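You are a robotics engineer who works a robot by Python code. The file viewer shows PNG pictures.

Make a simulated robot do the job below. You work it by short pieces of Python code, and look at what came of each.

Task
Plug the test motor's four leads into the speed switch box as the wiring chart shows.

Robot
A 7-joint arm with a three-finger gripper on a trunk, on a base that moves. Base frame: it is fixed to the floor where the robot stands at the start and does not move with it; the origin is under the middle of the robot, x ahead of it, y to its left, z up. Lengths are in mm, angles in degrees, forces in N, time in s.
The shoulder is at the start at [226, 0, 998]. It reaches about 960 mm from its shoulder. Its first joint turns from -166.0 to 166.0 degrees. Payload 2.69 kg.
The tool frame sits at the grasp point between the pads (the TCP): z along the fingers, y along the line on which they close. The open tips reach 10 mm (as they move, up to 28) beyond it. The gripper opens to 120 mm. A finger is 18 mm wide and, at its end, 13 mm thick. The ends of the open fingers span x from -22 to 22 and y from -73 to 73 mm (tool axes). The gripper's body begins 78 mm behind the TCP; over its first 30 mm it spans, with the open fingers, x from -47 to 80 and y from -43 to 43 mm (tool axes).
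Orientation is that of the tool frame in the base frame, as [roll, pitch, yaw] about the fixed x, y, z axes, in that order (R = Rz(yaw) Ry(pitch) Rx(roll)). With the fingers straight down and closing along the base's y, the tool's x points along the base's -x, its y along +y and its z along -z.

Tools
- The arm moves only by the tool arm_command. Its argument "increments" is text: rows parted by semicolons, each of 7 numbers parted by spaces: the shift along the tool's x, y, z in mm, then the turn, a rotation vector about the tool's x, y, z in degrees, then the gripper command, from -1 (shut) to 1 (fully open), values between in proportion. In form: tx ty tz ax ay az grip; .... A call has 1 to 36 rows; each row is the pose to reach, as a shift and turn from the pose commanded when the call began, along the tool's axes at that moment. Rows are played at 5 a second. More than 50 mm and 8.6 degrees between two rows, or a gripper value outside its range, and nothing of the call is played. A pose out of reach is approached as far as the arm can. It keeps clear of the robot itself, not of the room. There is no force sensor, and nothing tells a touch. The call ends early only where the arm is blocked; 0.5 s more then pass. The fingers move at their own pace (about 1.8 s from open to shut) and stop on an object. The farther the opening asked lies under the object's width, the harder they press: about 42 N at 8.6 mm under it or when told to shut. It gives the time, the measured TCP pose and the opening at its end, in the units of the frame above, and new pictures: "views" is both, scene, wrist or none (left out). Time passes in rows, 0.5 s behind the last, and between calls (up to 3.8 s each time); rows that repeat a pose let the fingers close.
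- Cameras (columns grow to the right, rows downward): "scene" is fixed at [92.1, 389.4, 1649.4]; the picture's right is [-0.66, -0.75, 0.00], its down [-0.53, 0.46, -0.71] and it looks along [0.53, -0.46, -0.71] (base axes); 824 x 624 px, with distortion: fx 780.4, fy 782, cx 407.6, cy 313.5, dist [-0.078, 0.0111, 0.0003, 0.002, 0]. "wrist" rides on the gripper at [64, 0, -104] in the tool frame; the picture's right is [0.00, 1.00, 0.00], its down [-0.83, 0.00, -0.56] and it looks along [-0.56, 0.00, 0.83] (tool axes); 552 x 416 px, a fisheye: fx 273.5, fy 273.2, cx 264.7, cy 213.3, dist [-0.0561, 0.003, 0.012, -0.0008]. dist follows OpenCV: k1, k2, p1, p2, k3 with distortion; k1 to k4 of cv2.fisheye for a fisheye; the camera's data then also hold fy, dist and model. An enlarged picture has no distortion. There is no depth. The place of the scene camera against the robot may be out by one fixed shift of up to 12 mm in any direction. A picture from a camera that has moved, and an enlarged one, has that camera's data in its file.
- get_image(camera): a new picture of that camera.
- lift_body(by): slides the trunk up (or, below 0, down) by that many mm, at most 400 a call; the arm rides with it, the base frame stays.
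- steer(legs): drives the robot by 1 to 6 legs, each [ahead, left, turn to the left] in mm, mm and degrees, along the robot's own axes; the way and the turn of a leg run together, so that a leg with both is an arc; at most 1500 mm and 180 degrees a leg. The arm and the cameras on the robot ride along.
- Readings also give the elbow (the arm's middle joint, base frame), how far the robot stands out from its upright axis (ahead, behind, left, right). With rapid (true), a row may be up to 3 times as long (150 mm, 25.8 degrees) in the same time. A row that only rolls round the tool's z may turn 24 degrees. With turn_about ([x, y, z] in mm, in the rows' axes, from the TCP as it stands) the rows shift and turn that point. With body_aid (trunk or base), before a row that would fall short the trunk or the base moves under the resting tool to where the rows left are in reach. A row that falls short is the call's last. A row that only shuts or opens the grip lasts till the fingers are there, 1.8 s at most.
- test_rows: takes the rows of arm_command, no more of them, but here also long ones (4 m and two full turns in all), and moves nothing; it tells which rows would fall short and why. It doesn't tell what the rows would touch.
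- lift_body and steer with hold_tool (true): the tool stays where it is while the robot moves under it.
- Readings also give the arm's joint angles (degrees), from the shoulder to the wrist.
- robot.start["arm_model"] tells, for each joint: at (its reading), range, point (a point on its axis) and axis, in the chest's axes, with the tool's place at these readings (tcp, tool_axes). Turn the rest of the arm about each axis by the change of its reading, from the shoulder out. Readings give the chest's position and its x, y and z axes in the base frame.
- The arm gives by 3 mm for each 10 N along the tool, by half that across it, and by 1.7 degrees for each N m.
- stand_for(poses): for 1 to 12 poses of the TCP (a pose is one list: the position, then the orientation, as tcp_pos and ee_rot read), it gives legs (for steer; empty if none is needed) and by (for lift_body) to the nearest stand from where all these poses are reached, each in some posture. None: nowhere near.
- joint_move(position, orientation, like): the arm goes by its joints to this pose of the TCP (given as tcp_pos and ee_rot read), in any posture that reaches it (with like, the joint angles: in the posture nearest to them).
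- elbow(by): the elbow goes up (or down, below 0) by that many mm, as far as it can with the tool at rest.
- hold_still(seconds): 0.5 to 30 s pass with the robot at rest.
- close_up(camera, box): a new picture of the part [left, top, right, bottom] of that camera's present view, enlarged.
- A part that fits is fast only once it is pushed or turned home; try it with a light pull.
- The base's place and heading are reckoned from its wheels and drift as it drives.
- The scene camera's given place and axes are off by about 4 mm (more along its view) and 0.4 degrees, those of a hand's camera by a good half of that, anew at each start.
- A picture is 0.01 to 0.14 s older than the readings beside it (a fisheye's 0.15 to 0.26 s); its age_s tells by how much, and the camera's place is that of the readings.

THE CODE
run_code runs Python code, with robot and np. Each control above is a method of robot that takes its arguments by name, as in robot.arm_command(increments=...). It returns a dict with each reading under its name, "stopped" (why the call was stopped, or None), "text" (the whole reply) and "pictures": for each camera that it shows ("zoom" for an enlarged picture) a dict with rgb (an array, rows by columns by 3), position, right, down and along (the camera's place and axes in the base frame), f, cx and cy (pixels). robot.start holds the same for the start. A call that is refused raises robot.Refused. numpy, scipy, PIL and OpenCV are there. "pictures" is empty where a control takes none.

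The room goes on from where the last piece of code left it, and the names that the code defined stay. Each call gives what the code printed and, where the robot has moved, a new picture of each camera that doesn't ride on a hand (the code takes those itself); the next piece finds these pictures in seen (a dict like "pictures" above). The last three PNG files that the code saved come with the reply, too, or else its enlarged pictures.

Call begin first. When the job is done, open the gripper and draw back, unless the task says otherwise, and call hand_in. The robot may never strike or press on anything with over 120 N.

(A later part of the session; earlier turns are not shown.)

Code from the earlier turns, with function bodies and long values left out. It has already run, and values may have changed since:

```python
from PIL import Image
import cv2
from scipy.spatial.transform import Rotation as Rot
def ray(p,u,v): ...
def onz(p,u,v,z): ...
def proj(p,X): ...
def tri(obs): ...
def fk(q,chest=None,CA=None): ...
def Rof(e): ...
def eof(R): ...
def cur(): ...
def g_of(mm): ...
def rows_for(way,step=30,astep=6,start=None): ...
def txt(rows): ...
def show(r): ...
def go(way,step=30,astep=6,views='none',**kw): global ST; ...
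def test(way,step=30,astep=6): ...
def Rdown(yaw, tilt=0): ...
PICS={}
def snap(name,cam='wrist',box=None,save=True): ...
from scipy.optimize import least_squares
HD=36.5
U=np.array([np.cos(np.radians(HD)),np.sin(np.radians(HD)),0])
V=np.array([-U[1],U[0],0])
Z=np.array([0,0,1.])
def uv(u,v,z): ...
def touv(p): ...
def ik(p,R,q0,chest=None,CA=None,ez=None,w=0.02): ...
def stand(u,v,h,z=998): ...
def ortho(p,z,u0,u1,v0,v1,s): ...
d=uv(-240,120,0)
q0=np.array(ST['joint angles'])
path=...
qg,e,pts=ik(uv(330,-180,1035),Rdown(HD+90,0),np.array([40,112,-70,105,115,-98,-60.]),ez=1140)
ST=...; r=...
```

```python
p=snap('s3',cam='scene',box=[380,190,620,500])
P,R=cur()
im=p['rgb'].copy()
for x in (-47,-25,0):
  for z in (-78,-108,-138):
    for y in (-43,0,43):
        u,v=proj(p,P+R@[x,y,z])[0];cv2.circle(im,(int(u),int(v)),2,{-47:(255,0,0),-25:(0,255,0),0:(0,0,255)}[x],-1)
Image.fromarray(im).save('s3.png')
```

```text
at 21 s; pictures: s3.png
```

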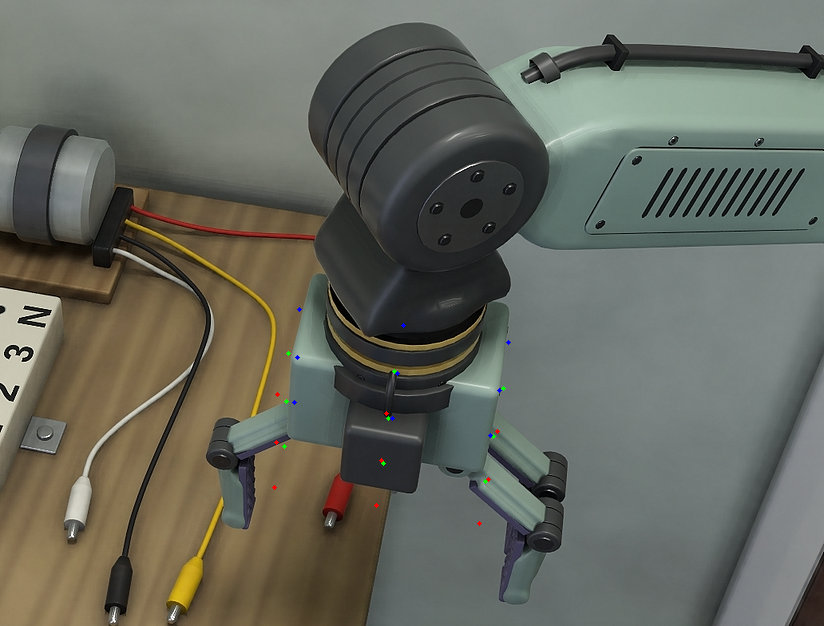

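```python
GRIP=g_of(20)
go([(uv(330,-180,1035),Rdown(HD+170,0))],astep=8)
p=snap('s4',cam='scene',box=[370,190,630,500])
P,R=cur()
im=p['rgb'].copy()
for x in range(-100,101,20):
  for z in range(-238,40,20):
        u,v=proj(p,P+R@[x,0,z])[0];cv2.circle(im,(int(u),int(v)),2,(255,0,0) if (x==0 or z==-78) else (255,255,0),-1)
Image.fromarray(im).save('s4.png')
```

```text
{'stopped': None, 'clock': 23.5, 'tcp_pos': [371.8, 53.0, 1034.3], 'ee_rot': [-180.0, 0.2, 26.6], 'opening': 20.6, 'joint angles': [43.7, 109.8, -63.0, 104.9, 117.6, -109.2, -135.5], 'elbow': [234.3, -254.6, 1135.3], 'chest position': [-129.7, -47.2, 1000.3], 'robot x, y, heading': [-253.4, -47.0, 0.2]}
at 24 s; pictures: scene, s4.png
```

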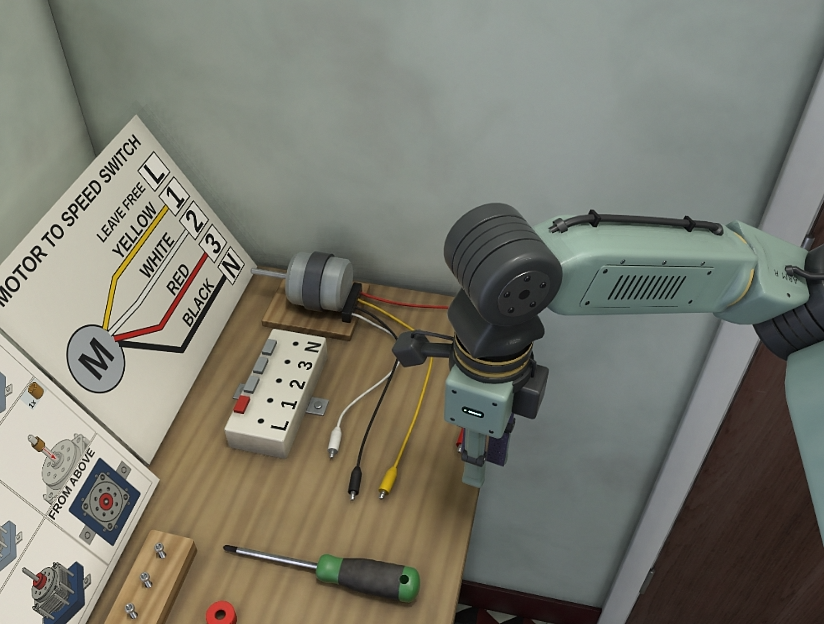

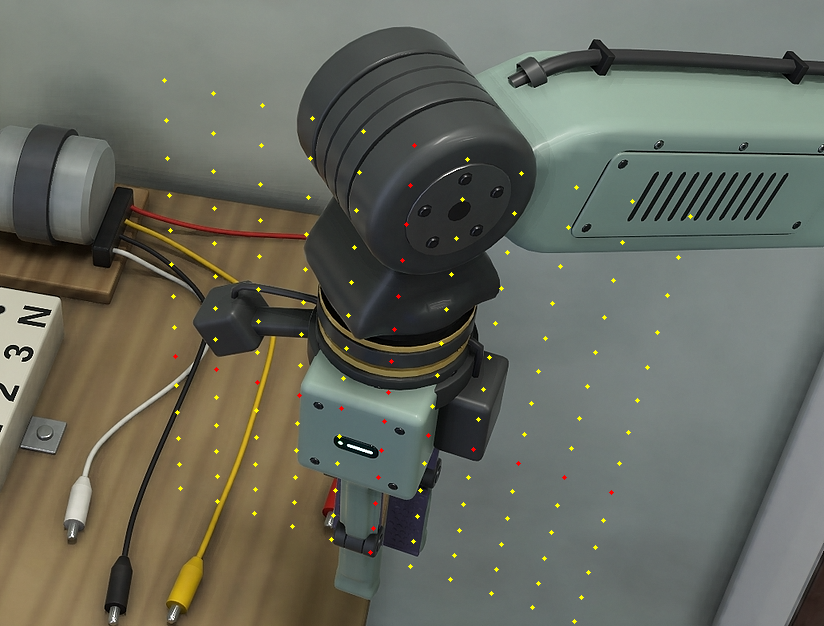

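```python
def settle(t=0.5):
    global ST
    ST=robot.hold_still(seconds=t);return ST
def rep():
    P,R=cur();print('tcp uv',touv(P),'rot',ST['ee_rot'],'open',ST['opening'],'q',ST['joint angles'],'elbow',touv(ST['elbow']),'chest',ST['chest position'],ST['stopped'])
rep();settle();rep();settle();rep()
GRIP=1.0
way=[(uv(450,-250,1040),Rdown(HD+180,-30))]
test(way)
way2=way+[(uv(500,-290,1040),Rdown(HD+180,-86)),(uv(555,-339,985),Rdown(HD+180,-86))]
test(way2)
```

```text
tcp uv [ 330.4  -178.55 1034.3 ] rot [-180.0, 0.2, 26.6] open 20.6 q [43.7, 109.8, -63.0, 104.9, 117.6, -109.2, -135.5] elbow [  36.9  -344.03 1135.3 ] chest [-129.7, -47.2, 1000.3] None
tcp uv [ 330.24 -178.43 1034.5 ] rot [179.9, 0.1, 26.4] open 20.6 q [43.7, 109.8, -63.0, 104.9, 117.6, -109.2, -135.3] elbow [  36.9  -344.03 1135.3 ] chest [-129.9, -47.2, 1000.4] None
tcp uv [ 330.24 -178.43 1034.5 ] rot [179.9, 0.1, 26.4] open 20.6 q [43.7, 109.8, -63.0, 104.9, 117.6, -109.2, -135.3] elbow [  36.9  -344.03 1135.3 ] chest [-129.9, -47.2, 1000.3] None
every row is in reach
every row is in reach
at 25 s; pictures: scene
```

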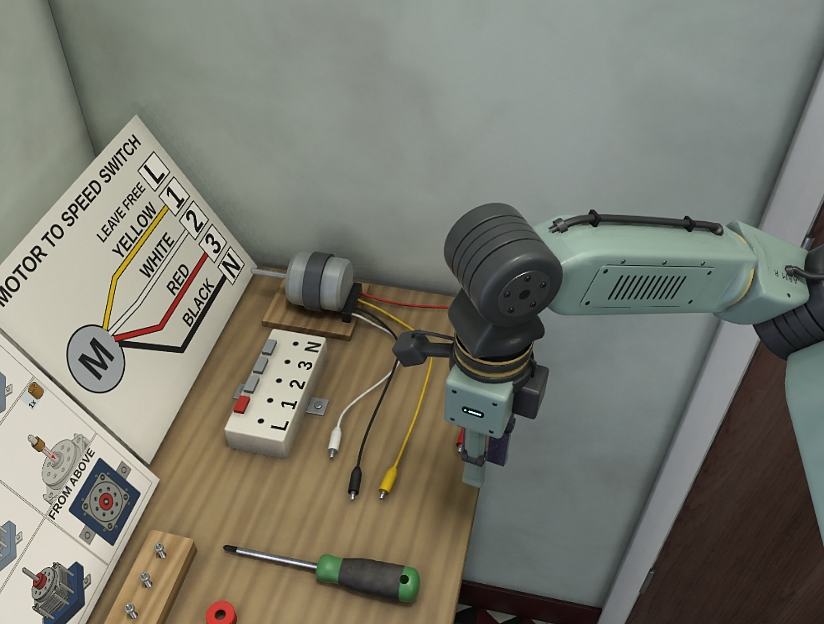

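```python
def go(way,step=30,astep=6,views='none',st=True,**kw):
    global ST
    rows=rows_for(way,step,astep)
    assert len(rows)<=36,len(rows)
    r=robot.arm_command(increments=txt(rows),views=views,**kw);ST=r
    stp=r['stopped']
    if stp: print('STOPPED',stp,r['text'])
    if st: settle()
    rep();return r
POSE={}
_snap=snap
def snap(name,cam='wrist',box=None,save=True):
    p=_snap(name,cam,box,save);POSE[name]=cur();return p
def zoomat(name,X,half=46,cam='wrist',save=True):
    p=robot.get_image(camera=cam)['pictures'][cam]
    u,v=proj(p,X)[0];H,W=p['rgb'].shape[:2]
    hv=half*H/W if cam=='scene' else half
    u=np.clip(u,half,W-half);v=np.clip(v,hv,H-hv)
    return snap(name,cam,[u-half,v-hv,u+half,v+hv],save)
BC=uv(577,-279,955)
go([(uv(480,-279,1050),Rdown(HD+180,-50))])
snap('c1');zoomat('c1z',BC,110,save=False)
go([(uv(510,-279,1040),Rdown(HD+180,-86))])
snap('c2');zoomat('c2z',BC,110)
```

```text
tcp uv [ 480.44 -280.24 1048.8 ] rot [-179.8, -50.0, 36.2] open 120.3 q [50.3, 90.9, -59.4, 107.8, 81.7, -72.3, -157.3] elbow [   3.59 -377.1  1022.4 ] chest [-129.2, -46.5, 997.9] None
tcp uv [ 508.82 -276.86 1038.9 ] rot [176.2, -86.0, 40.5] open 120.3 q [54.2, 65.8, -64.7, 120.2, 46.9, -41.9, -153.6] elbow [ -20.11 -354.84  866.2 ] chest [-130.3, -47.1, 1000.3] None
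at 30 s; pictures: scene, c1.png, c2.png, c2z.png
```

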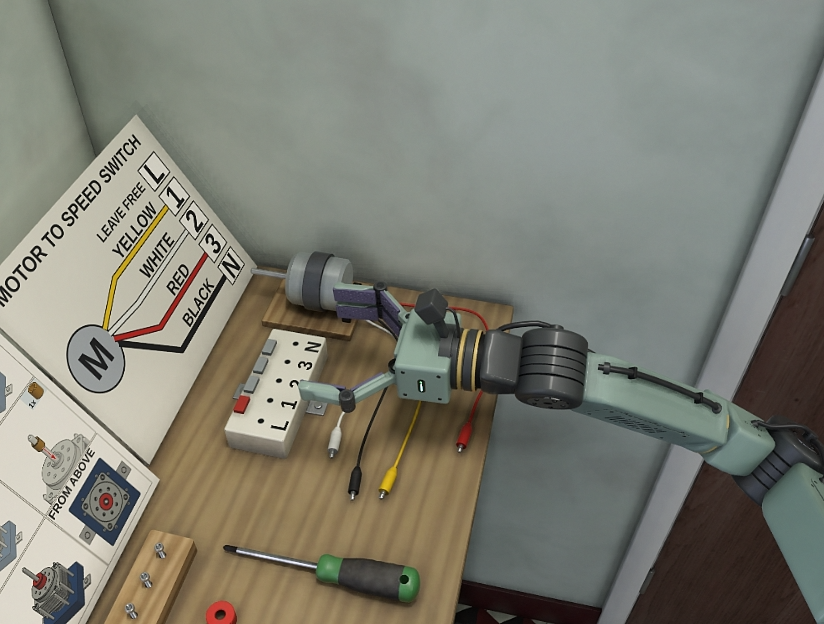

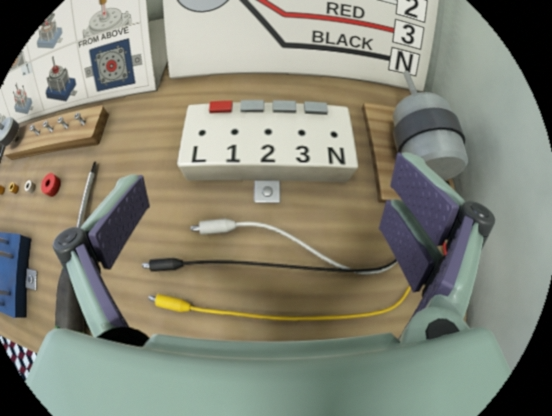

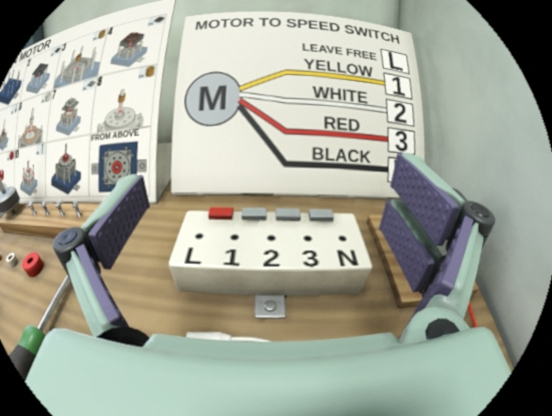

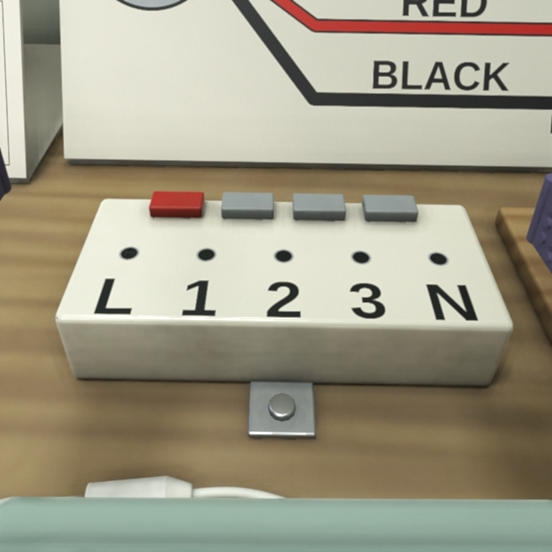

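```python
r=robot.elbow(by=150);ST=r;settle();rep()
zoomat('c3z',BC,110,save=False)
go([(uv(530,-279,1005),Rdown(HD+180,-86))]);zoomat('c4z',BC,120)
go([(uv(545,-260,1020),Rdown(HD+160,-60))]);zoomat('c5z',BC,120,save=False)
go([(uv(560,-279,1010),Rdown(HD+170,-25))]);zoomat('c6z',BC,130)
go([(uv(540,-260,1030),Rdown(HD+120,-5))]);zoomat('c7z',BC,130)
```

```text
tcp uv [ 509.73 -276.29 1040.1 ] rot [176.0, -86.0, 40.5] open 119.9 q [62.0, 87.7, -83.4, 120.7, 26.6, -24.8, -116.0] elbow [ -69.37 -379.72 1012.6 ] chest [-130.6, -47.2, 1023.3] None
tcp uv [ 532.26 -280.65 1007.2 ] rot [-177.1, -85.9, 33.9] open 119.9 q [58.7, 83.4, -85.8, 117.0, 22.4, -24.0, -116.7] elbow [ -46.53 -378.95  981.8 ] chest [-130.6, -47.2, 1023.3] None
tcp uv [ 543.19 -260.5  1018.4 ] rot [179.9, -60.2, 16.7] open 119.9 q [46.0, 106.3, -83.1, 113.8, 53.3, -57.8, -110.6] elbow [  29.8  -359.18 1130.4 ] chest [-130.6, -47.2, 1023.3] None
tcp uv [ 560.46 -279.37 1010.4 ] rot [180.0, -25.1, 26.0] open 119.9 q [30.6, 109.0, -82.3, 78.6, 96.8, -78.1, -154.7] elbow [ 114.79 -316.45 1144.3 ] chest [-130.6, -47.2, 1023.3] None
tcp uv [ 540.58 -258.82 1030.6 ] rot [180.0, -4.8, -23.4] open 119.9 q [14.9, 112.3, -86.5, 56.2, 102.5, -103.2, -113.1] elbow [ 183.58 -257.26 1163.  ] chest [-128.5, -48.0, 1022.9] None
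at 41 s; pictures: scene, c4z.png, c6z.png, c7z.png
```

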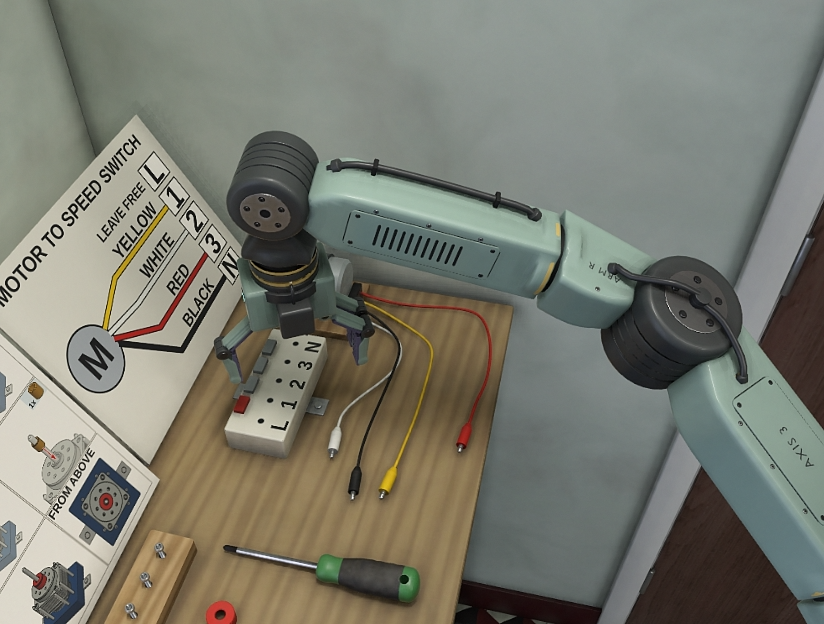

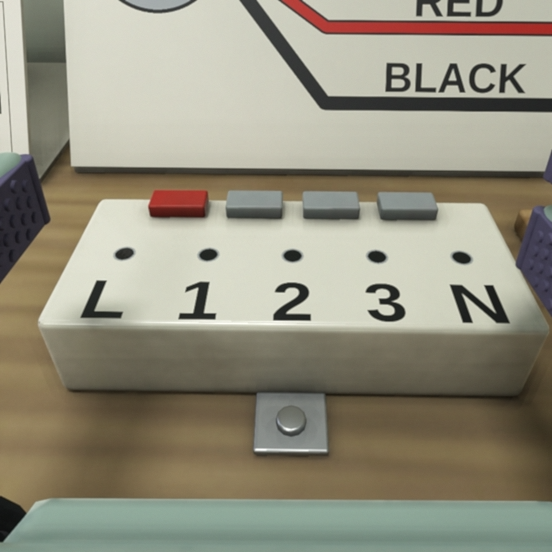

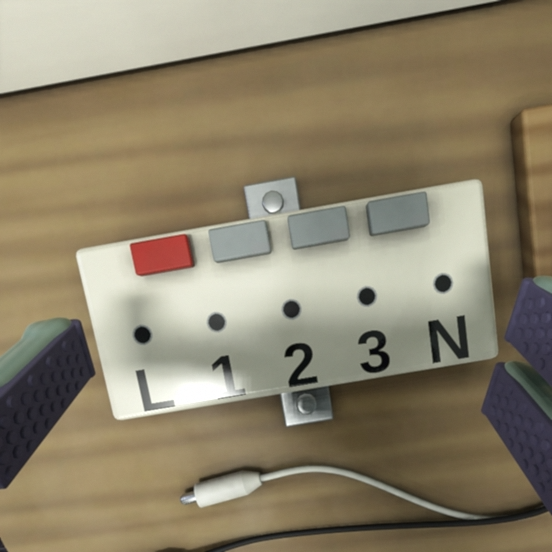

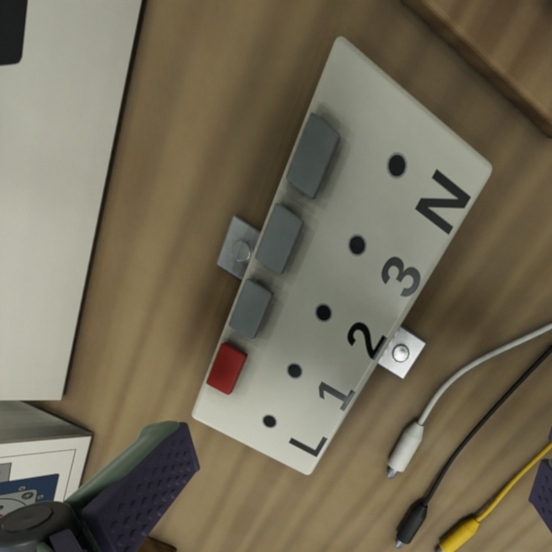

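```python
from scipy import ndimage as ndi
def blob(p,u,v,rad):
    g=p['rgb'].astype(float).mean(2);H,W=g.shape
    r=int(rad*2.6)+2;u0,v0=int(round(u)),int(round(v))
    x0,y0=max(0,u0-r),max(0,v0-r);s=g[y0:v0+r+1,x0:u0+r+1]
    if s.size==0: return None
    bg=np.percentile(s,75);lo=np.percentile(s,2)
    lab,n=ndi.label(s<(bg*0.6+lo*0.4))
    best=None
    for i in range(1,n+1):
        m=lab==i
        if m[0].any() or m[-1].any() or m[:,0].any() or m[:,-1].any() or m.sum()<0.8*rad*rad: continue
        m2=ndi.binary_dilation(m,iterations=2)
        w=np.clip((bg*0.85-s)/(bg*0.85-(bg*0.45+lo*0.55)),0,1)*m2
        cy,cx=ndi.center_of_mass(w);d=np.hypot(cx+x0-u,cy+y0-v)
        if best is None or d<best[0]: best=(d,cx+x0,cy+y0,w.sum())
    return None if best is None else best[1:]
H0=np.array([uv(577,-219-30*i,955) for i in range(5)])
OBS=[]
for n in ['c1z','c2z','c3z','c4z','c5z','c6z','c7z']:
    p=PICS[n];o=[]
    for i in range(5):
        u,v=proj(p,H0[i])[0];rad=3*p['f']/((H0[i]-p['position'])@p['along'])
        b=blob(p,u,v,rad*1.25)
        if b: OBS.append((n,i,b[0],b[1]));o.append((i,round(b[0],1),round(b[1],1),round(b[0]-u,1),round(b[1]-v,1)))
    print(n,o)
for i in range(5):
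    X,res=tri([(PICS[n],u,v) for n,j,u,v in OBS if j==i]);print(touv(X),res)
```

```text
c1z [(0, np.float64(161.8), np.float64(327.1), np.float64(9.7), np.float64(-6.1)), (1, np.float64(226.3), np.float64(327.8), np.float64(10.6), np.float64(-5.4)), (2, np.float64(290.6), np.float64(328.5), np.float64(11.4), np.float64(-4.7)), (3, np.float64(355.1), np.float64(329.2), np.float64(12.4), np.float64(-4.0)), (4, np.float64(419.6), np.float64(329.9), np.float64(13.3), np.float64(-3.3))]
c2z [(0, np.float64(128.7), np.float64(252.9), np.float64(5.6), np.float64(-3.0)), (1, np.float64(205.9), np.float64(254.3), np.float64(7.0), np.float64(-2.2)), (2, np.float64(283.2), np.float64(255.7), np.float64(8.5), np.float64(-1.4)), (3, np.float64(360.5), np.float64(257.0), np.float64(10.2), np.float64(-0.6)), (4, np.float64(437.9), np.float64(258.4), np.float64(11.9), np.float64(0.3))]
c3z [(0, np.float64(128.6), np.float64(252.7), np.float64(5.5), np.float64(-3.2)), (1, np.float64(205.9), np.float64(254.1), np.float64(6.9), np.float64(-2.4)), (2, np.float64(283.1), np.float64(255.4), np.float64(8.5), np.float64(-1.6)), (3, np.float64(360.5), np.float64(256.8), np.float64(10.2), np.float64(-0.8)), (4, np.float64(438.0), np.float64(258.2), np.float64(12.0), np.float64(0.0))]
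c4z [(0, np.float64(124.0), np.float64(253.3), np.float64(10.7), np.float64(-9.0)), (1, np.float64(207.9), np.float64(254.3), np.float64(12.6), np.float64(-8.2)), (2, np.float64(292.1), np.float64(255.4), np.float64(14.7), np.float64(-7.5)), (3, np.float64(376.6), np.float64(256.3), np.float64(17.0), np.float64(-6.7))]
c5z [(0, np.float64(118.7), np.float64(327.7), np.float64(7.1), np.float64(-8.5)), (1, np.float64(200.8), np.float64(303.1), np.float64(9.0), np.float64(-8.0)), (2, np.float64(278.8), np.float64(279.7), np.float64(10.6), np.float64(-7.5)), (3, np.float64(353.2), np.float64(257.3), np.float64(12.1), np.float64(-7.1)), (4, np.float64(424.2), np.float64(236.0), np.float64(13.5), np.float64(-6.6))]
c6z [(0, np.float64(142.0), np.float64(334.5), np.float64(5.3), np.float64(-6.2)), (1, np.float64(216.3), np.float64(322.1), np.float64(7.8), np.float64(-5.5)), (2, np.float64(291.2), np.float64(309.5), np.float64(10.3), np.float64(-4.9)), (3, np.float64(366.5), np.float64(296.2), np.float64(12.4), np.float64(-4.9)), (4, np.float64(442.6), np.float64(283.1), np.float64(14.7), np.float64(-4.6))]
c7z [(0, np.float64(269.1), np.float64(420.8), np.float64(1.6), np.float64(-6.7)), (1, np.float64(294.2), np.float64(370.1), np.float64(3.1), np.float64(-8.9)), (2, np.float64(323.1), np.float64(312.3), np.float64(5.0), np.float64(-11.0)), (3, np.float64(356.8), np.float64(244.8), np.float64(7.3), np.float64(-14.0))]
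[ 578.57 -222.38  956.27] [1.59, 1.47, 1.46, 1.36, 0.18, 0.52, 1.34]
[ 578.25 -253.    956.19] [1.34, 1.51, 1.48, 1.41, 0.15, 0.41, 1.34]
[ 577.86 -283.58  956.21] [1.11, 1.51, 1.47, 1.49, 0.18, 0.36, 1.22]
[ 577.59 -314.16  956.11] [0.91, 1.51, 1.45, 1.6, 0.18, 0.44, 1.17]
[ 577.95 -344.79  954.78] [1.02, 0.95, 0.89, 0.74, 0.35]
at 41 s; pictures: none, as the robot has not moved
```

```python
def corr(p,c):
    q=dict(p);M=np.stack([p['right'],p['down'],p['along']],1)
    q['position']=p['position']+M@c[:3]
    M2=M@Rot.from_rotvec(np.radians(c[3:6])).as_matrix()
    q['right'],q['down'],q['along']=M2.T
    return q
def holes(b): 
    a=np.radians(b[3]);d=np.array([np.sin(a),-np.cos(a),0])
    return np.array([uv(*(b[:3]+d*b[4]*(i-2))) for i in range(5)])
def fres(x,pri=True):
    Hs=holes(x[:5]);r=[]
    for n,i,u,v in OBS:
        p=corr(PICS[n],x[5:]);e=proj(p,Hs[i])[0]-[u,v]
        r+=list(e*((Hs[i]-p['position'])@p['along'])/p['f'])
    if pri: r+=list(x[5:8]/2.5*0.3)+list(x[8:]/0.3*0.3)
    return np.array(r)
s=least_squares(fres,np.r_[578,-283,956,0,30,np.zeros(6)]);print(s.x)
r=fres(s.x,False).reshape(-1,2)
for n in sorted(set(o[0] for o in OBS)): print(n,np.round(r[[k for k,o in enumerate(OBS) if o[0]==n]].ravel(),2))
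CC=s.x[5:].copy();BX=s.x[:5].copy();HS=holes(BX)
```

```text
[ 577.97 -282.17  958.06    0.46   29.57   -2.13    3.44    5.49    1.25    0.35   -0.97]
c1z [-0.25  0.01 -0.18  0.04 -0.15  0.08 -0.23  0.13 -0.37  0.16]
c2z [ 0.49 -0.36  0.57 -0.36  0.5  -0.33  0.29 -0.31 -0.07 -0.3 ]
c3z [ 0.52 -0.3   0.58 -0.28  0.51 -0.26  0.28 -0.22 -0.08 -0.2 ]
c4z [-1.25  0.45 -1.1   0.53 -1.16  0.6  -1.39  0.68]
c5z [ 0.07  0.01  0.2   0.03  0.25  0.11  0.13  0.25 -0.13  0.41]
c6z [ 0.24  0.07  0.39 -0.11  0.49 -0.25  0.63 -0.15  0.65 -0.14]
c7z [-0.2   0.14 -0.09  0.1  -0.07 -0.11 -0.09 -0.06]
at 41 s; pictures: none, as the robot has not moved
```

```python
VN=sorted(set(o[0] for o in OBS))
def fres2(x,pri=True):
    Hs=holes(x[:5]);r=[];E=x[11:].reshape(-1,6)
    for n,i,u,v in OBS:
        p=corr(PICS[n],x[5:11]+E[VN.index(n)]);e=proj(p,Hs[i])[0]-[u,v]
        r+=list(e*((Hs[i]-p['position'])@p['along'])/p['f']/0.05)
    if pri: r+=list(x[5:8]/2.0)+list(x[8:11]/0.25)+list((E/[.7,.7,.7,.2,.2,.2]).ravel())
    return np.array(r)
s=least_squares(fres2,np.r_[578,-283,956,0,30,np.zeros(6+6*len(VN))]);print(s.x[:11]);print(s.x[11:].reshape(-1,6))
print(np.sqrt(np.diag(np.linalg.inv(s.jac.T@s.jac)))[:11])
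r=fres2(s.x,False).reshape(-1,2)*.05
for n in VN: print(n,np.round(r[[k for k,o in enumerate(OBS) if o[0]==n]].ravel(),2))
CC=s.x[5:11].copy();BX=s.x[:5].copy();HS=holes(BX)
for n in VN:
    P,R=POSE[n];p=PICS[n];print(n,R.T@(p['position']-P),R.T@p['along'],R.T@p['right'])
```

```text
[ 576.28 -283.15  957.11   -0.53   29.9    -0.26    1.67    3.22    0.24    0.06   -0.13]
[[-0.57  0.33 -1.   -0.   -0.1  -0.02]
 [ 0.51 -0.39  0.19  0.13  0.09 -0.12]
 [ 0.52 -0.35  0.29  0.12  0.09 -0.1 ]
 [-0.63  0.47  0.42 -0.12 -0.14 -0.04]
 [ 0.2   0.06 -0.01 -0.01  0.08  0.04]
 [ 0.08  0.26  0.32 -0.07  0.05  0.07]
 [-0.15 -0.17  0.19  0.11 -0.02  0.08]]
[0.87 1.14 1.11 0.17 0.26 1.19 0.7  1.28 0.19 0.11 0.15]
c1z [ 0.01  0.   -0.02 -0.   -0.   -0.01 -0.    0.01  0.02  0.  ]
c2z [-0.01  0.01  0.01 -0.01  0.01 -0.    0.    0.   -0.01 -0.  ]
c3z [-0.01  0.01  0.   -0.    0.01 -0.01 -0.    0.01 -0.01 -0.  ]
c4z [ 0.    0.    0.    0.   -0.01 -0.   -0.    0.  ]
c5z [ 0.01  0.01 -0.02 -0.    0.   -0.01  0.01  0.01 -0.    0.  ]
c6z [ 0.02  0.09 -0.01 -0.04 -0.04 -0.13  0.02  0.02  0.01  0.06]
c7z [-0.01 -0.05  0.01  0.09  0.   -0.04 -0.01  0.  ]
c1z [  63.53    0.55 -103.2 ] [-0.56  0.    0.83] [ 0.  1. -0.]
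c2z [  64.6    -0.73 -102.87] [-0.56  0.    0.83] [ 0.  1. -0.]
c3z [  63.34    0.19 -103.7 ] [-0.56 -0.    0.83] [0. 1. 0.]
c4z [  65.05    0.03 -102.53] [-0.56  0.    0.83] [ 0.  1. -0.]
c5z [  64.59   -0.18 -102.92] [-0.56  0.    0.83] [0. 1. 0.]
c6z [  64.08   -0.27 -103.16] [-0.56  0.    0.83] [0. 1. 0.]
c7z [  64.31   -0.12 -103.68] [-0.56  0.    0.83] [ 0.  1. -0.]
at 41 s; pictures: none, as the robot has not moved
```

```python
BX[4]=30.0;HS=holes(BX)
def cp(n): return corr(PICS[n],CC)
for nm,(a,b) in dict(black=((143,265),(183,264)),yellow=((150,297),(190,307)),white=((193,229),(236,224))).items():
    print(nm,touv(onz(cp('c1'),*a,932)),touv(onz(cp('c1'),*b,932)))
GRIP=g_of(50)
go([(uv(455,-200,1010),Rdown(HD+90,3))])
zoomat('k1',uv(455,-180,932),60)
go([(uv(455,-235,985),Rdown(HD+90,3))])
zoomat('k2',uv(455,-180,932),60)
snap('k2f')
```

```text
black [ 459.72 -171.39  932.  ] [ 462.8  -210.66  932.  ]
yellow [ 431.17 -179.83  932.  ] [ 425.58 -217.95  932.  ]
white [ 494.14 -218.17  932.  ] [ 499.   -256.41  932.  ]
tcp uv [ 456.1  -199.66 1010.1 ] rot [-179.9, 2.8, -53.2] open 49.5 q [29.9, 113.3, -82.1, 83.2, 115.3, -98.9, -68.9] elbow [ 113.82 -306.65 1172.1 ] chest [-129.9, -47.3, 1022.8] None
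tcp uv [ 453.97 -235.15  983.6 ] rot [179.9, 3.0, -53.7] open 49.5 q [31.8, 110.2, -83.3, 82.3, 112.4, -98.1, -72.5] elbow [ 105.03 -320.55 1151.2 ] chest [-129.9, -47.3, 1022.8] None
at 44 s; pictures: scene, k1.png, k2.png, k2f.png
```

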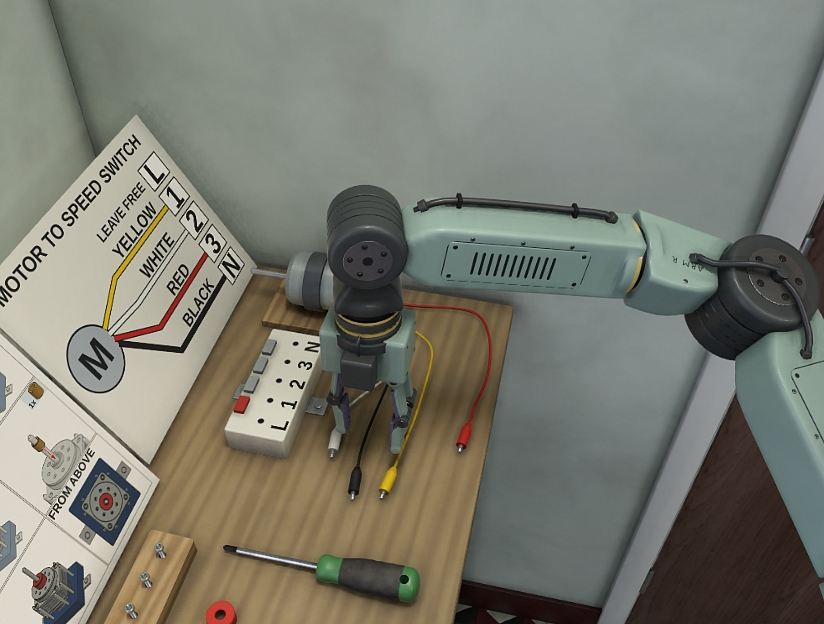

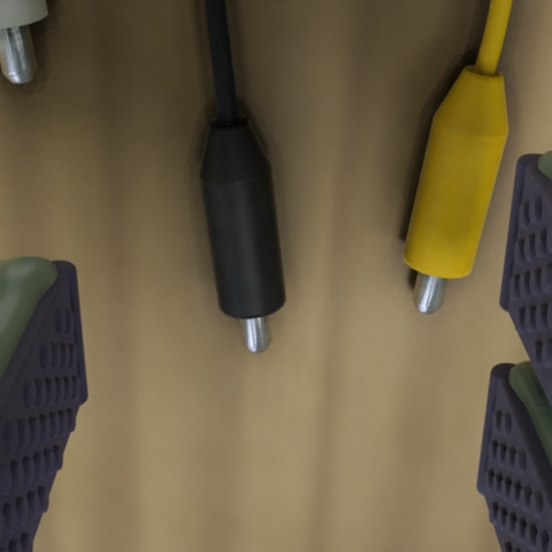

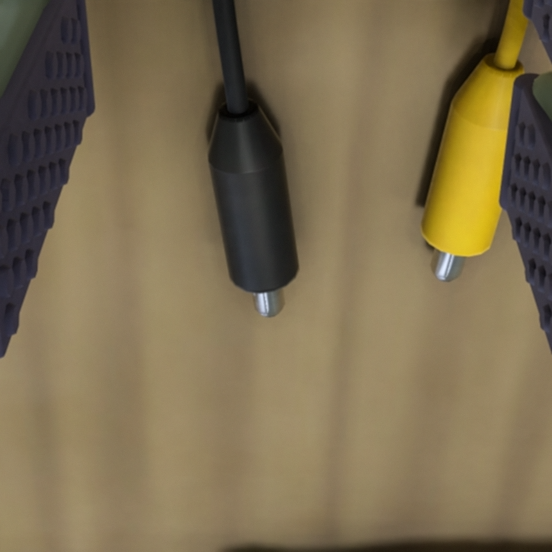

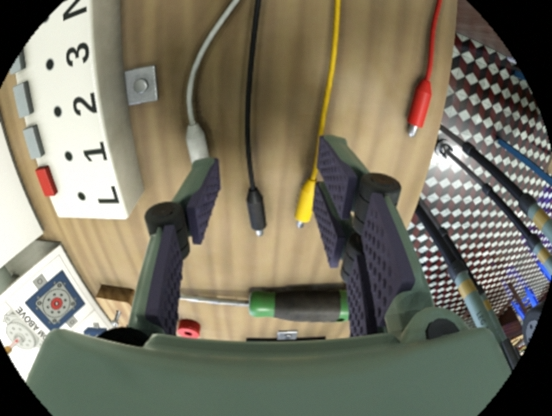

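```python
from scipy.spatial import ConvexHull
def basis(d):
    d=d/np.linalg.norm(d);a=np.cross(d,[0.3,0.5,0.81]);a/=np.linalg.norm(a);return d,a,np.cross(d,a)
ANG=np.linspace(0,2*np.pi,72,endpoint=False)
def rings(S,d,prof):
    d,a,b=basis(d)
    return np.concatenate([S+d*s+r*(np.cos(ANG)[:,None]*a+np.sin(ANG)[:,None]*b) for s,r in prof])
DIM=np.array([5.5,24.,9.,2.8,2.2,10.])  # rb,Lc,Lt,rt,rp,Lp
def hulls(p,S,d,D):
    rb,Lc,Lt,rt,rp,Lp=D
    B=proj(p,rings(S,d,[(0,rb),(-Lc,rb),(-Lc-Lt,rt)]))
    Pn=proj(p,rings(S,d,[(0,rp)]+[(Lp-rp+rp*np.sin(t),rp*np.cos(t)+1e-3) for t in np.linspace(0,np.pi/2,7)]))
    return B[ConvexHull(B).vertices],Pn[ConvexHull(Pn).vertices]
def draw(p,S,d,D,im=None,sc=1):
    im=p['rgb'].copy() if im is None else im
    for h in hulls(p,S,d,D): cv2.polylines(im,[np.round(((h+.5)*sc-.5)*16).astype(np.int32)],True,(0,255,255),1,cv2.LINE_AA,4)
    return im
def sd_hull(h,pts):
    e=np.roll(h,-1,0)-h;L=np.linalg.norm(e,axis=1);k=L>1e-6;n=np.stack([e[k,1],-e[k,0]],1)/L[k,None]
    return (pts@n.T-(h[k]*n).sum(1)).max(1)
def samp(h,step):
    hh=np.vstack([h,h[:1]]);s=np.r_[0,np.cumsum(np.linalg.norm(np.diff(hh,axis=0),axis=1))]
    t=np.arange(0,s[-1],step);f=lambda t:np.stack([np.interp(t%s[-1],s,hh[:,i]) for i in (0,1)],1)
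    P=f(t);T=f(t+1)-f(t-1);T/=np.linalg.norm(T,axis=1)[:,None]
    return P,np.stack([T[:,1],-T[:,0]],1)
def edges(p,S,d,D,rng_px,mask=None):
    img=cv2.GaussianBlur(p['rgb'].astype(np.float32),(0,0),0.8);hb,hp=hulls(p,S,d,D);out=[]
    tail=proj(p,S-d/np.linalg.norm(d)*(D[1]+D[2]))[0];sc=p['f']/((S-p['position'])@p['along'])
    for k,h in enumerate((hb,hp)):
        P,N=samp(h,3 if k==0 else 1.5)
        ok=(sd_hull(hb,P)>2) if k==1 else (np.linalg.norm(P-tail,axis=1)>D[3]*sc*1.3)
        P,N=P[ok],N[ok]
        if mask is not None and len(P): ok=mask(P,k);P,N=P[ok],N[ok]
        if len(P)==0: out.append(np.zeros((0,2)));continue
        t=np.arange(-rng_px,rng_px+.01,.25);Q=(P[:,None]+N[:,None]*t[None,:,None]).astype(np.float32)
        pr=cv2.remap(img,Q[...,0],Q[...,1],cv2.INTER_CUBIC)
        g=np.linalg.norm(pr[:,4:]-pr[:,:-4],axis=2);tt=t[2:-2]
        j=(g*np.exp(-0.5*(tt/rng_px)**2)).argmax(1);good=(j>0)&(j<len(tt)-1)&(g[np.arange(len(j)),j]>3)
        out.append((P+N*tt[j][:,None])[good])
    return out
def dir_of(a,b): return np.cos(np.radians(b))*(np.cos(np.radians(a))*V-np.sin(np.radians(a))*U)+np.sin(np.radians(b))*Z
def fit_table(names,x0,D,freeD=False,zpri=None,rngs=(10,6,3,2)):
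    # x: shoulder u,v,z, yaw, pitch ; per-view shifts
    ps=[cp(n) for n in names];x=np.r_[x0,D,np.zeros(3*len(ps))]
    for rp in rngs:
        E=[edges(p,uv(*x[:3])+x[11+3*i:14+3*i],dir_of(*x[3:5]),x[5:11],rp) for i,p in enumerate(ps)]
        def f(y):
            r=[]
            for i,p in enumerate(ps):
                S=uv(*y[:3])+y[11+3*i:14+3*i];hs=hulls(p,S,dir_of(*y[3:5]),y[5:11])
                for h,e in zip(hs,E[i]):
                    if len(e): r+=list(sd_hull(h,e)/1.0)
            r=np.array(r);r=np.sign(r)*np.sqrt(np.log1p(r*r))*0.5
            return np.r_[r,(y[5:11]-D)/(2 if freeD else 0.001),y[11:]/0.7,y[4]/1.0,([] if zpri is None else [(y[2]-zpri[0])/zpri[1]])]
        x=least_squares(f,x,diff_step=1e-6,x_scale=1.0,jac=lambda y:np.stack([(f(y+1e-3*e)-f(y-1e-3*e))/2e-3 for e in np.eye(len(y))],1),max_nfev=15).x
    ims=[draw(p,uv(*x[:3])+x[11+3*i:14+3*i],dir_of(*x[3:5]),x[5:11]) for i,p in enumerate(ps)]
    Image.fromarray(np.hstack(ims)).save('fit.png')
    return x
print(touv(tri([(cp('k1'),257,348),(cp('k2'),269,310)])[0]),touv(tri([(cp('k1'),229,122),(cp('k2'),238,112)])[0]))
print(touv(tri([(cp('k1'),427,308),(cp('k2'),446,273)])[0]),touv(tri([(cp('k1'),485,72),(cp('k2'),503,66)])[0]))
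print(touv(onz(cp('k1'),254,302,932)),touv(onz(cp('k1'),229,122,932)),touv(onz(cp('k1'),437,265,932)),touv(onz(cp('k1'),485,72,932)))
```

```text
[ 457.31 -163.37  923.26] [ 461.86 -204.55  924.32]
[ 427.14 -171.66  923.02] [ 422.12 -212.9   924.55]
[ 458.38 -176.95  932.  ] [ 462.21 -207.12  932.  ] [ 428.36 -184.03  932.  ] [ 424.19 -215.    932.  ]
at 44 s; pictures: none, as the robot has not moved
```

```python
GRIP=1.0
go([(uv(440,-190,1000),Rdown(HD+150,-30))]);zoomat('k3',uv(443,-190,930),70,save=False)
go([(uv(440,-190,1000),Rdown(HD+45,-5))]);zoomat('k4',uv(443,-190,930),70,save=False)
Image.fromarray(np.hstack([PICS['k3']['rgb'],PICS['k4']['rgb']])).save('k34.png')
for n in('k3','k4'):
    for z in (924,928,932):
        print(n,z,proj(cp(n),onz(cp('k1'),427,308,z)),proj(cp(n),onz(cp('k1'),257,348,z)))
```

```text
tcp uv [ 439.12 -191.33 1000.4 ] rot [-179.8, -30.2, 6.3] open 120.1 q [41.7, 106.7, -71.6, 115.7, 84.7, -88.5, -109.4] elbow [  50.07 -347.92 1134.8 ] chest [-129.9, -47.3, 1023.3] None
tcp uv [ 440.93 -188.56 1001.  ] rot [179.6, -5.2, -98.2] open 120.1 q [27.4, 110.3, -79.5, 86.9, 108.8, -106.0, -18.5] elbow [ 127.83 -305.2  1153.8 ] chest [-130.1, -47.9, 1023.4] None
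k3 924 [[237.52 387.85]] [[122.5  274.98]]
k3 928 [[243.96 382.14]] [[129.1  269.34]]
k3 932 [[250.68 376.19]] [[135.98 263.46]]
k4 924 [[398.57 295.08]] [[317.53 421.06]]
k4 928 [[391.33 295.9 ]] [[310.78 421.78]]
k4 932 [[383.77 296.75]] [[303.73 422.54]]
at 52 s; pictures: scene, k34.png
```

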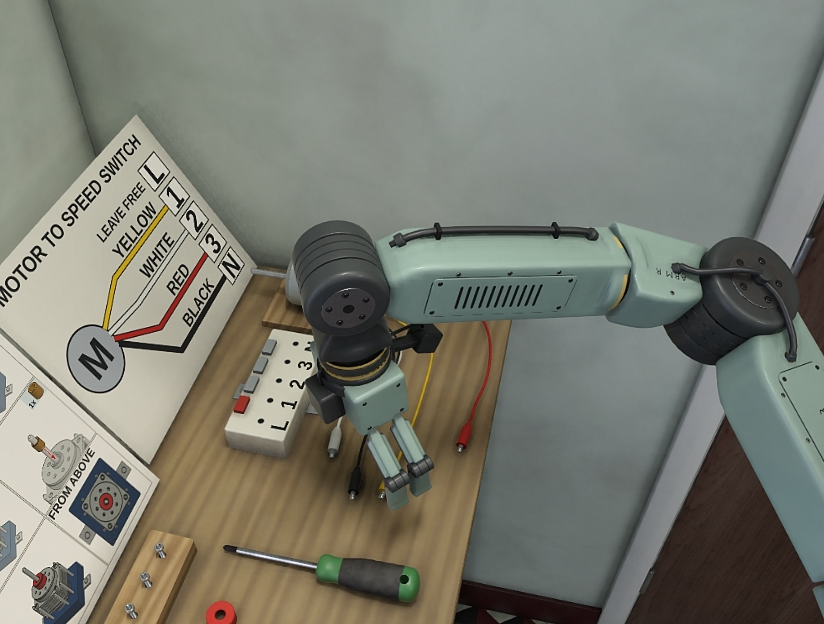

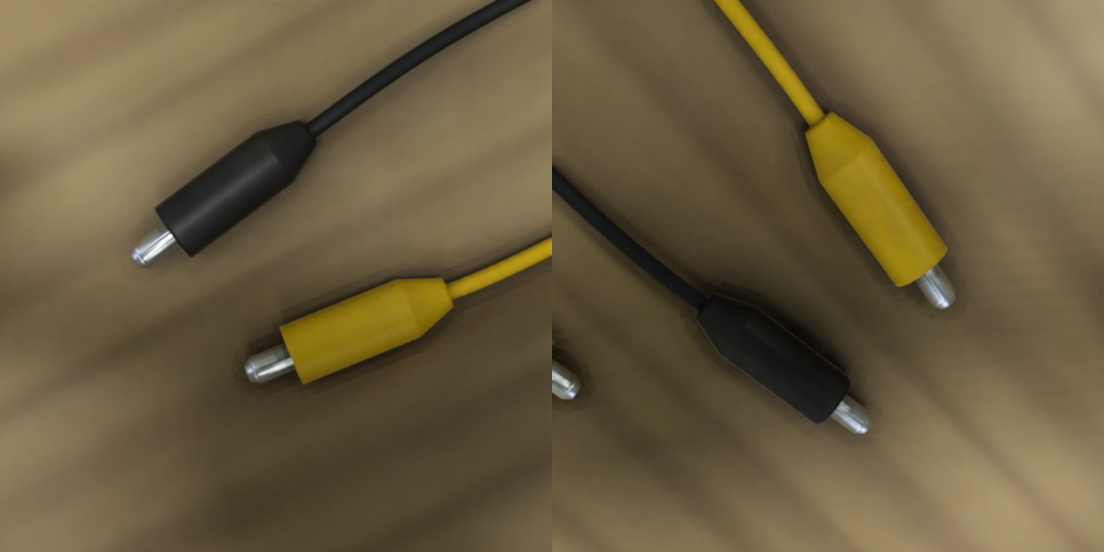

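```python
def hulls(p,S,d,D):
    rb,Lc,Lt,rt,rp,Lp=D
    B=proj(p,rings(S,d,[(0,rb),(-Lc,rb),(-Lc-Lt,rt)]))
    Pn=proj(p,rings(S,d,[(0,rp),(Lp-1.8,rp),(Lp,rp*0.5)]))
    return B[ConvexHull(B).vertices],Pn[ConvexHull(Pn).vertices]
D0=np.array([5.5,23.,8.,2.8,2.4,8.])
xy=fit_table(['k1','k3','k4'],[428.3,-184,932,-8,0],D0,freeD=True,rngs=(14,8,4,2.5));print(xy)
Image.open('fit.png').save('fit_y.png')
xk=fit_table(['k1','k2','k3','k4'],[458.4,-177,932,7,0],xy[5:11],freeD=True,rngs=(14,8,4,2.5));print(xk)
```

```text
[ 428.22 -183.6   930.72   -7.52   -0.17    5.83   23.33    8.02    2.85    0.6     8.74    0.21   -0.23   -0.25    1.12   -0.38    0.06   -1.33
    0.61    0.19]
[ 458.61 -175.57  928.64    6.82   -0.17    5.76   23.31    7.96    2.71    0.24   10.56   -0.19    0.48   -0.25   -0.46   -1.42   -0.52    1.57
   -0.28    0.34   -0.92    1.22    0.43]
at 52 s; pictures: fit_y.png
```

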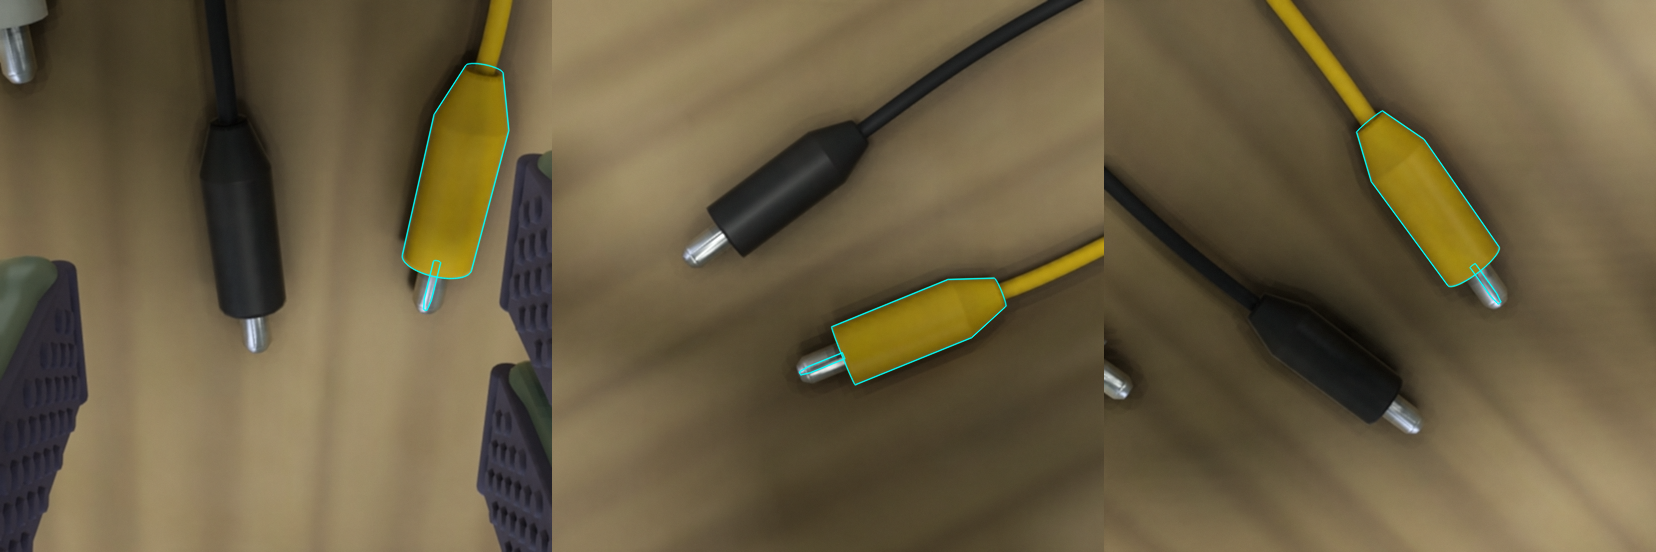

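```python
DIM=np.array([5.8,23.3,8.0,2.8,2.4,9.0])
_edges=edges
def edges(p,S,d,D,rng_px,mask=None):
    e=_edges(p,S,d,D,rng_px,mask);return [e[0],np.zeros((0,2))]
TH=3.0
dT=np.array([-np.cos(np.radians(TH)),0,np.sin(np.radians(TH))]);nT=np.array([np.sin(np.radians(TH)),0,np.cos(np.radians(TH))])
ST_goal=25.2*dT+23.6*nT
def grasp_pose(S,yaw):
    R=Rdown(HD+90+yaw,TH);return uv(*S)-R@ST_goal,R
def setgrip(mm,n=2):
    global GRIP,ST
    GRIP=-1.0 if mm is None else g_of(mm)
    ST=robot.arm_command(increments=txt([[0]*6+[GRIP]]*n),views='none');settle();rep()
Pg,Rg=grasp_pose([458.6,-176,930],6.8)
GRIP=g_of(19)
go([(Pg+[0,0,45],Rg)])
go([(Pg+[0,0,14],Rg)])
zoomat('g1',uv(460,-190,930),60);snap('g1s',cam='scene',box=[290,400,430,520])
```

```text
tcp uv [ 460.34 -202.67  996.6 ] rot [-179.7, 3.0, -46.9] open 18.9 q [28.0, 106.3, -76.6, 82.7, 107.9, -103.8, -73.4] elbow [ 128.03 -313.68 1132.2 ] chest [-129.8, -48.0, 1021.6] None
tcp uv [ 462.2  -199.82  970.6 ] rot [179.7, 3.0, -46.5] open 18.9 q [28.1, 104.6, -78.8, 84.3, 106.7, -101.7, -73.5] elbow [ 128.71 -317.3  1123.5 ] chest [-130.4, -47.6, 1022.4] None
at 56 s; pictures: scene, g1.png, g1s.png
```

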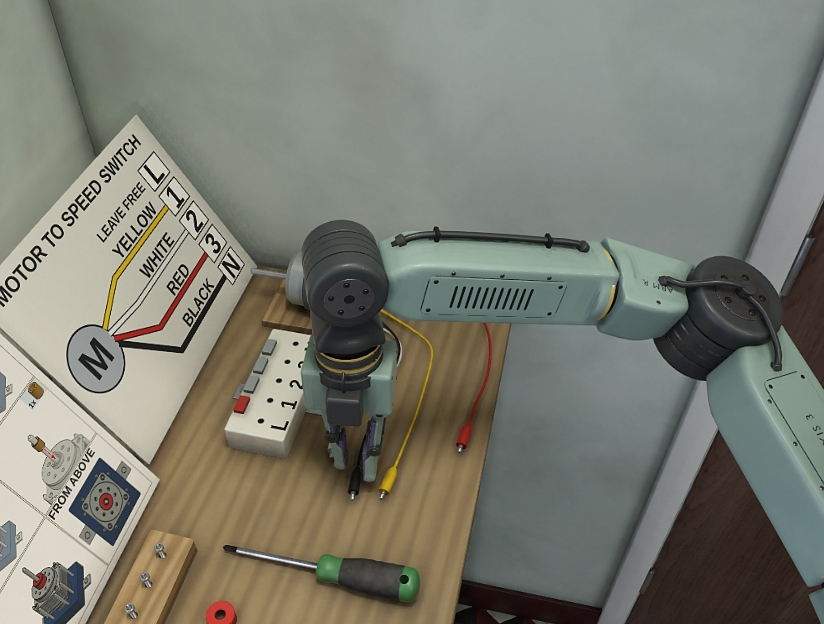

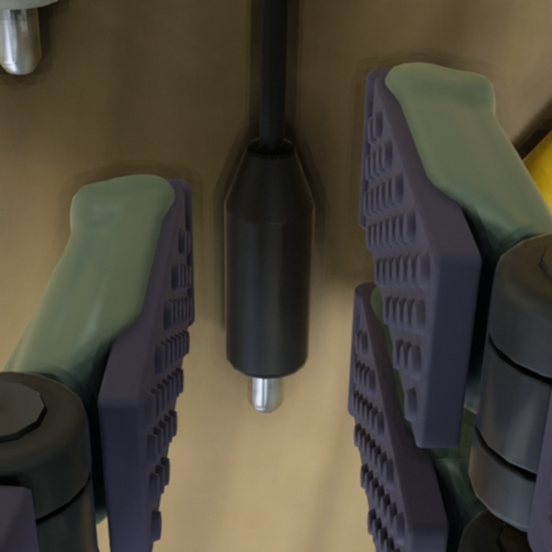

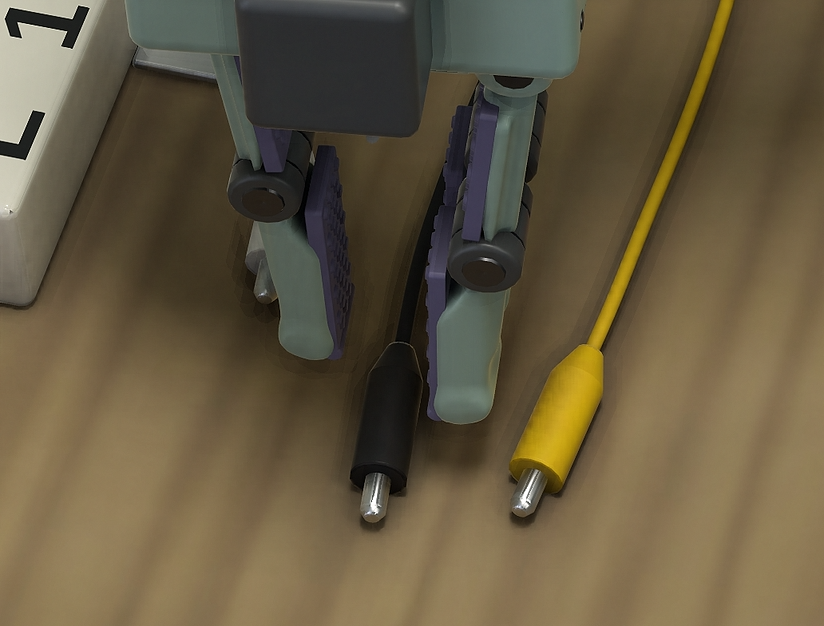

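```python
al=np.array([-0.5563,0,0.831]);al/=np.linalg.norm(al)
def tp(n):
    p=dict(PICS[n]);p['position']=np.array([64.,0,-103.3]);p['right']=np.array([0,1.,0]);p['along']=al;p['down']=np.cross(al,p['right']);return corr(p,CC)
def dtool(a,b): # a: yaw toward +y, b: tilt toward +z
    a,b=np.radians([a,b]);return np.array([-np.cos(b)*np.cos(a),np.cos(b)*np.sin(a),np.sin(b)])
def fit_tool(n,x0,sig=(50,50,50,20,20),rngs=(16,8,4,2.5),mask=None,pri=None,out='fit.png'):
    p=tp(n);x=np.array(x0,float);pri=x.copy() if pri is None else np.array(pri,float)
    for rp in rngs:
        e=edges(p,x[:3],dtool(*x[3:]),DIM,rp,mask)[0]
        def f(y):
            r=sd_hull(hulls(p,y[:3],dtool(*y[3:]),DIM)[0],e)/max(1,rp/4)
            return np.r_[np.sign(r)*np.sqrt(np.log1p(r*r))*0.7,(y-pri)/sig]
        s=least_squares(f,x,jac=lambda y:np.stack([(f(y+1e-3*k)-f(y-1e-3*k))/2e-3 for k in np.eye(5)],1),max_nfev=25);x=s.x
    im=draw(p,x[:3],dtool(*x[3:]),DIM)
    for q in e: im[int(round(q[1])),int(round(q[0]))]=(255,0,255)
    Image.fromarray(im).save(out)
    r=sd_hull(hulls(p,x[:3],dtool(*x[3:]),DIM)[0],e)
    print(n,'fit',x,'d,h',round(x[:3]@dT,2),round(x[:3]@nT,2),'sd',np.sqrt(np.diag(np.linalg.inv(s.jac.T@s.jac))),'n',len(e),'med',np.median(np.abs(r)).round(2))
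    return x
P,R=POSE['g1'];S=R.T@(uv(458.6,-176,930)-P);print(S)
x=fit_tool('g1',[*S,0,3],sig=(50,50,50,20,0.3))
p=tp('g1');im=np.array(Image.open('fit.png'))
for xx,yy in [(9,-9.5),(-9,-9.5),(22,9.5),(4,9.5),(-4,9.5),(-22,9.5)]:
    for zz in (28,18,8,-2):
        u,v=proj(p,[xx,yy,zz])[0];cv2.circle(im,(int(u),int(v)),2,(255,0,0),-1)
Image.fromarray(im).resize((1104,1104),Image.BICUBIC).save('fit.png')
```

```text
[-21.92   0.45  41.81]
g1 fit [-24.25   0.84  44.26  -0.24   3.05] d,h 26.54 42.93 sd [0.19 0.04 0.32 0.13 0.29] n 170 med 0.29
at 56 s; pictures: fit.png
```

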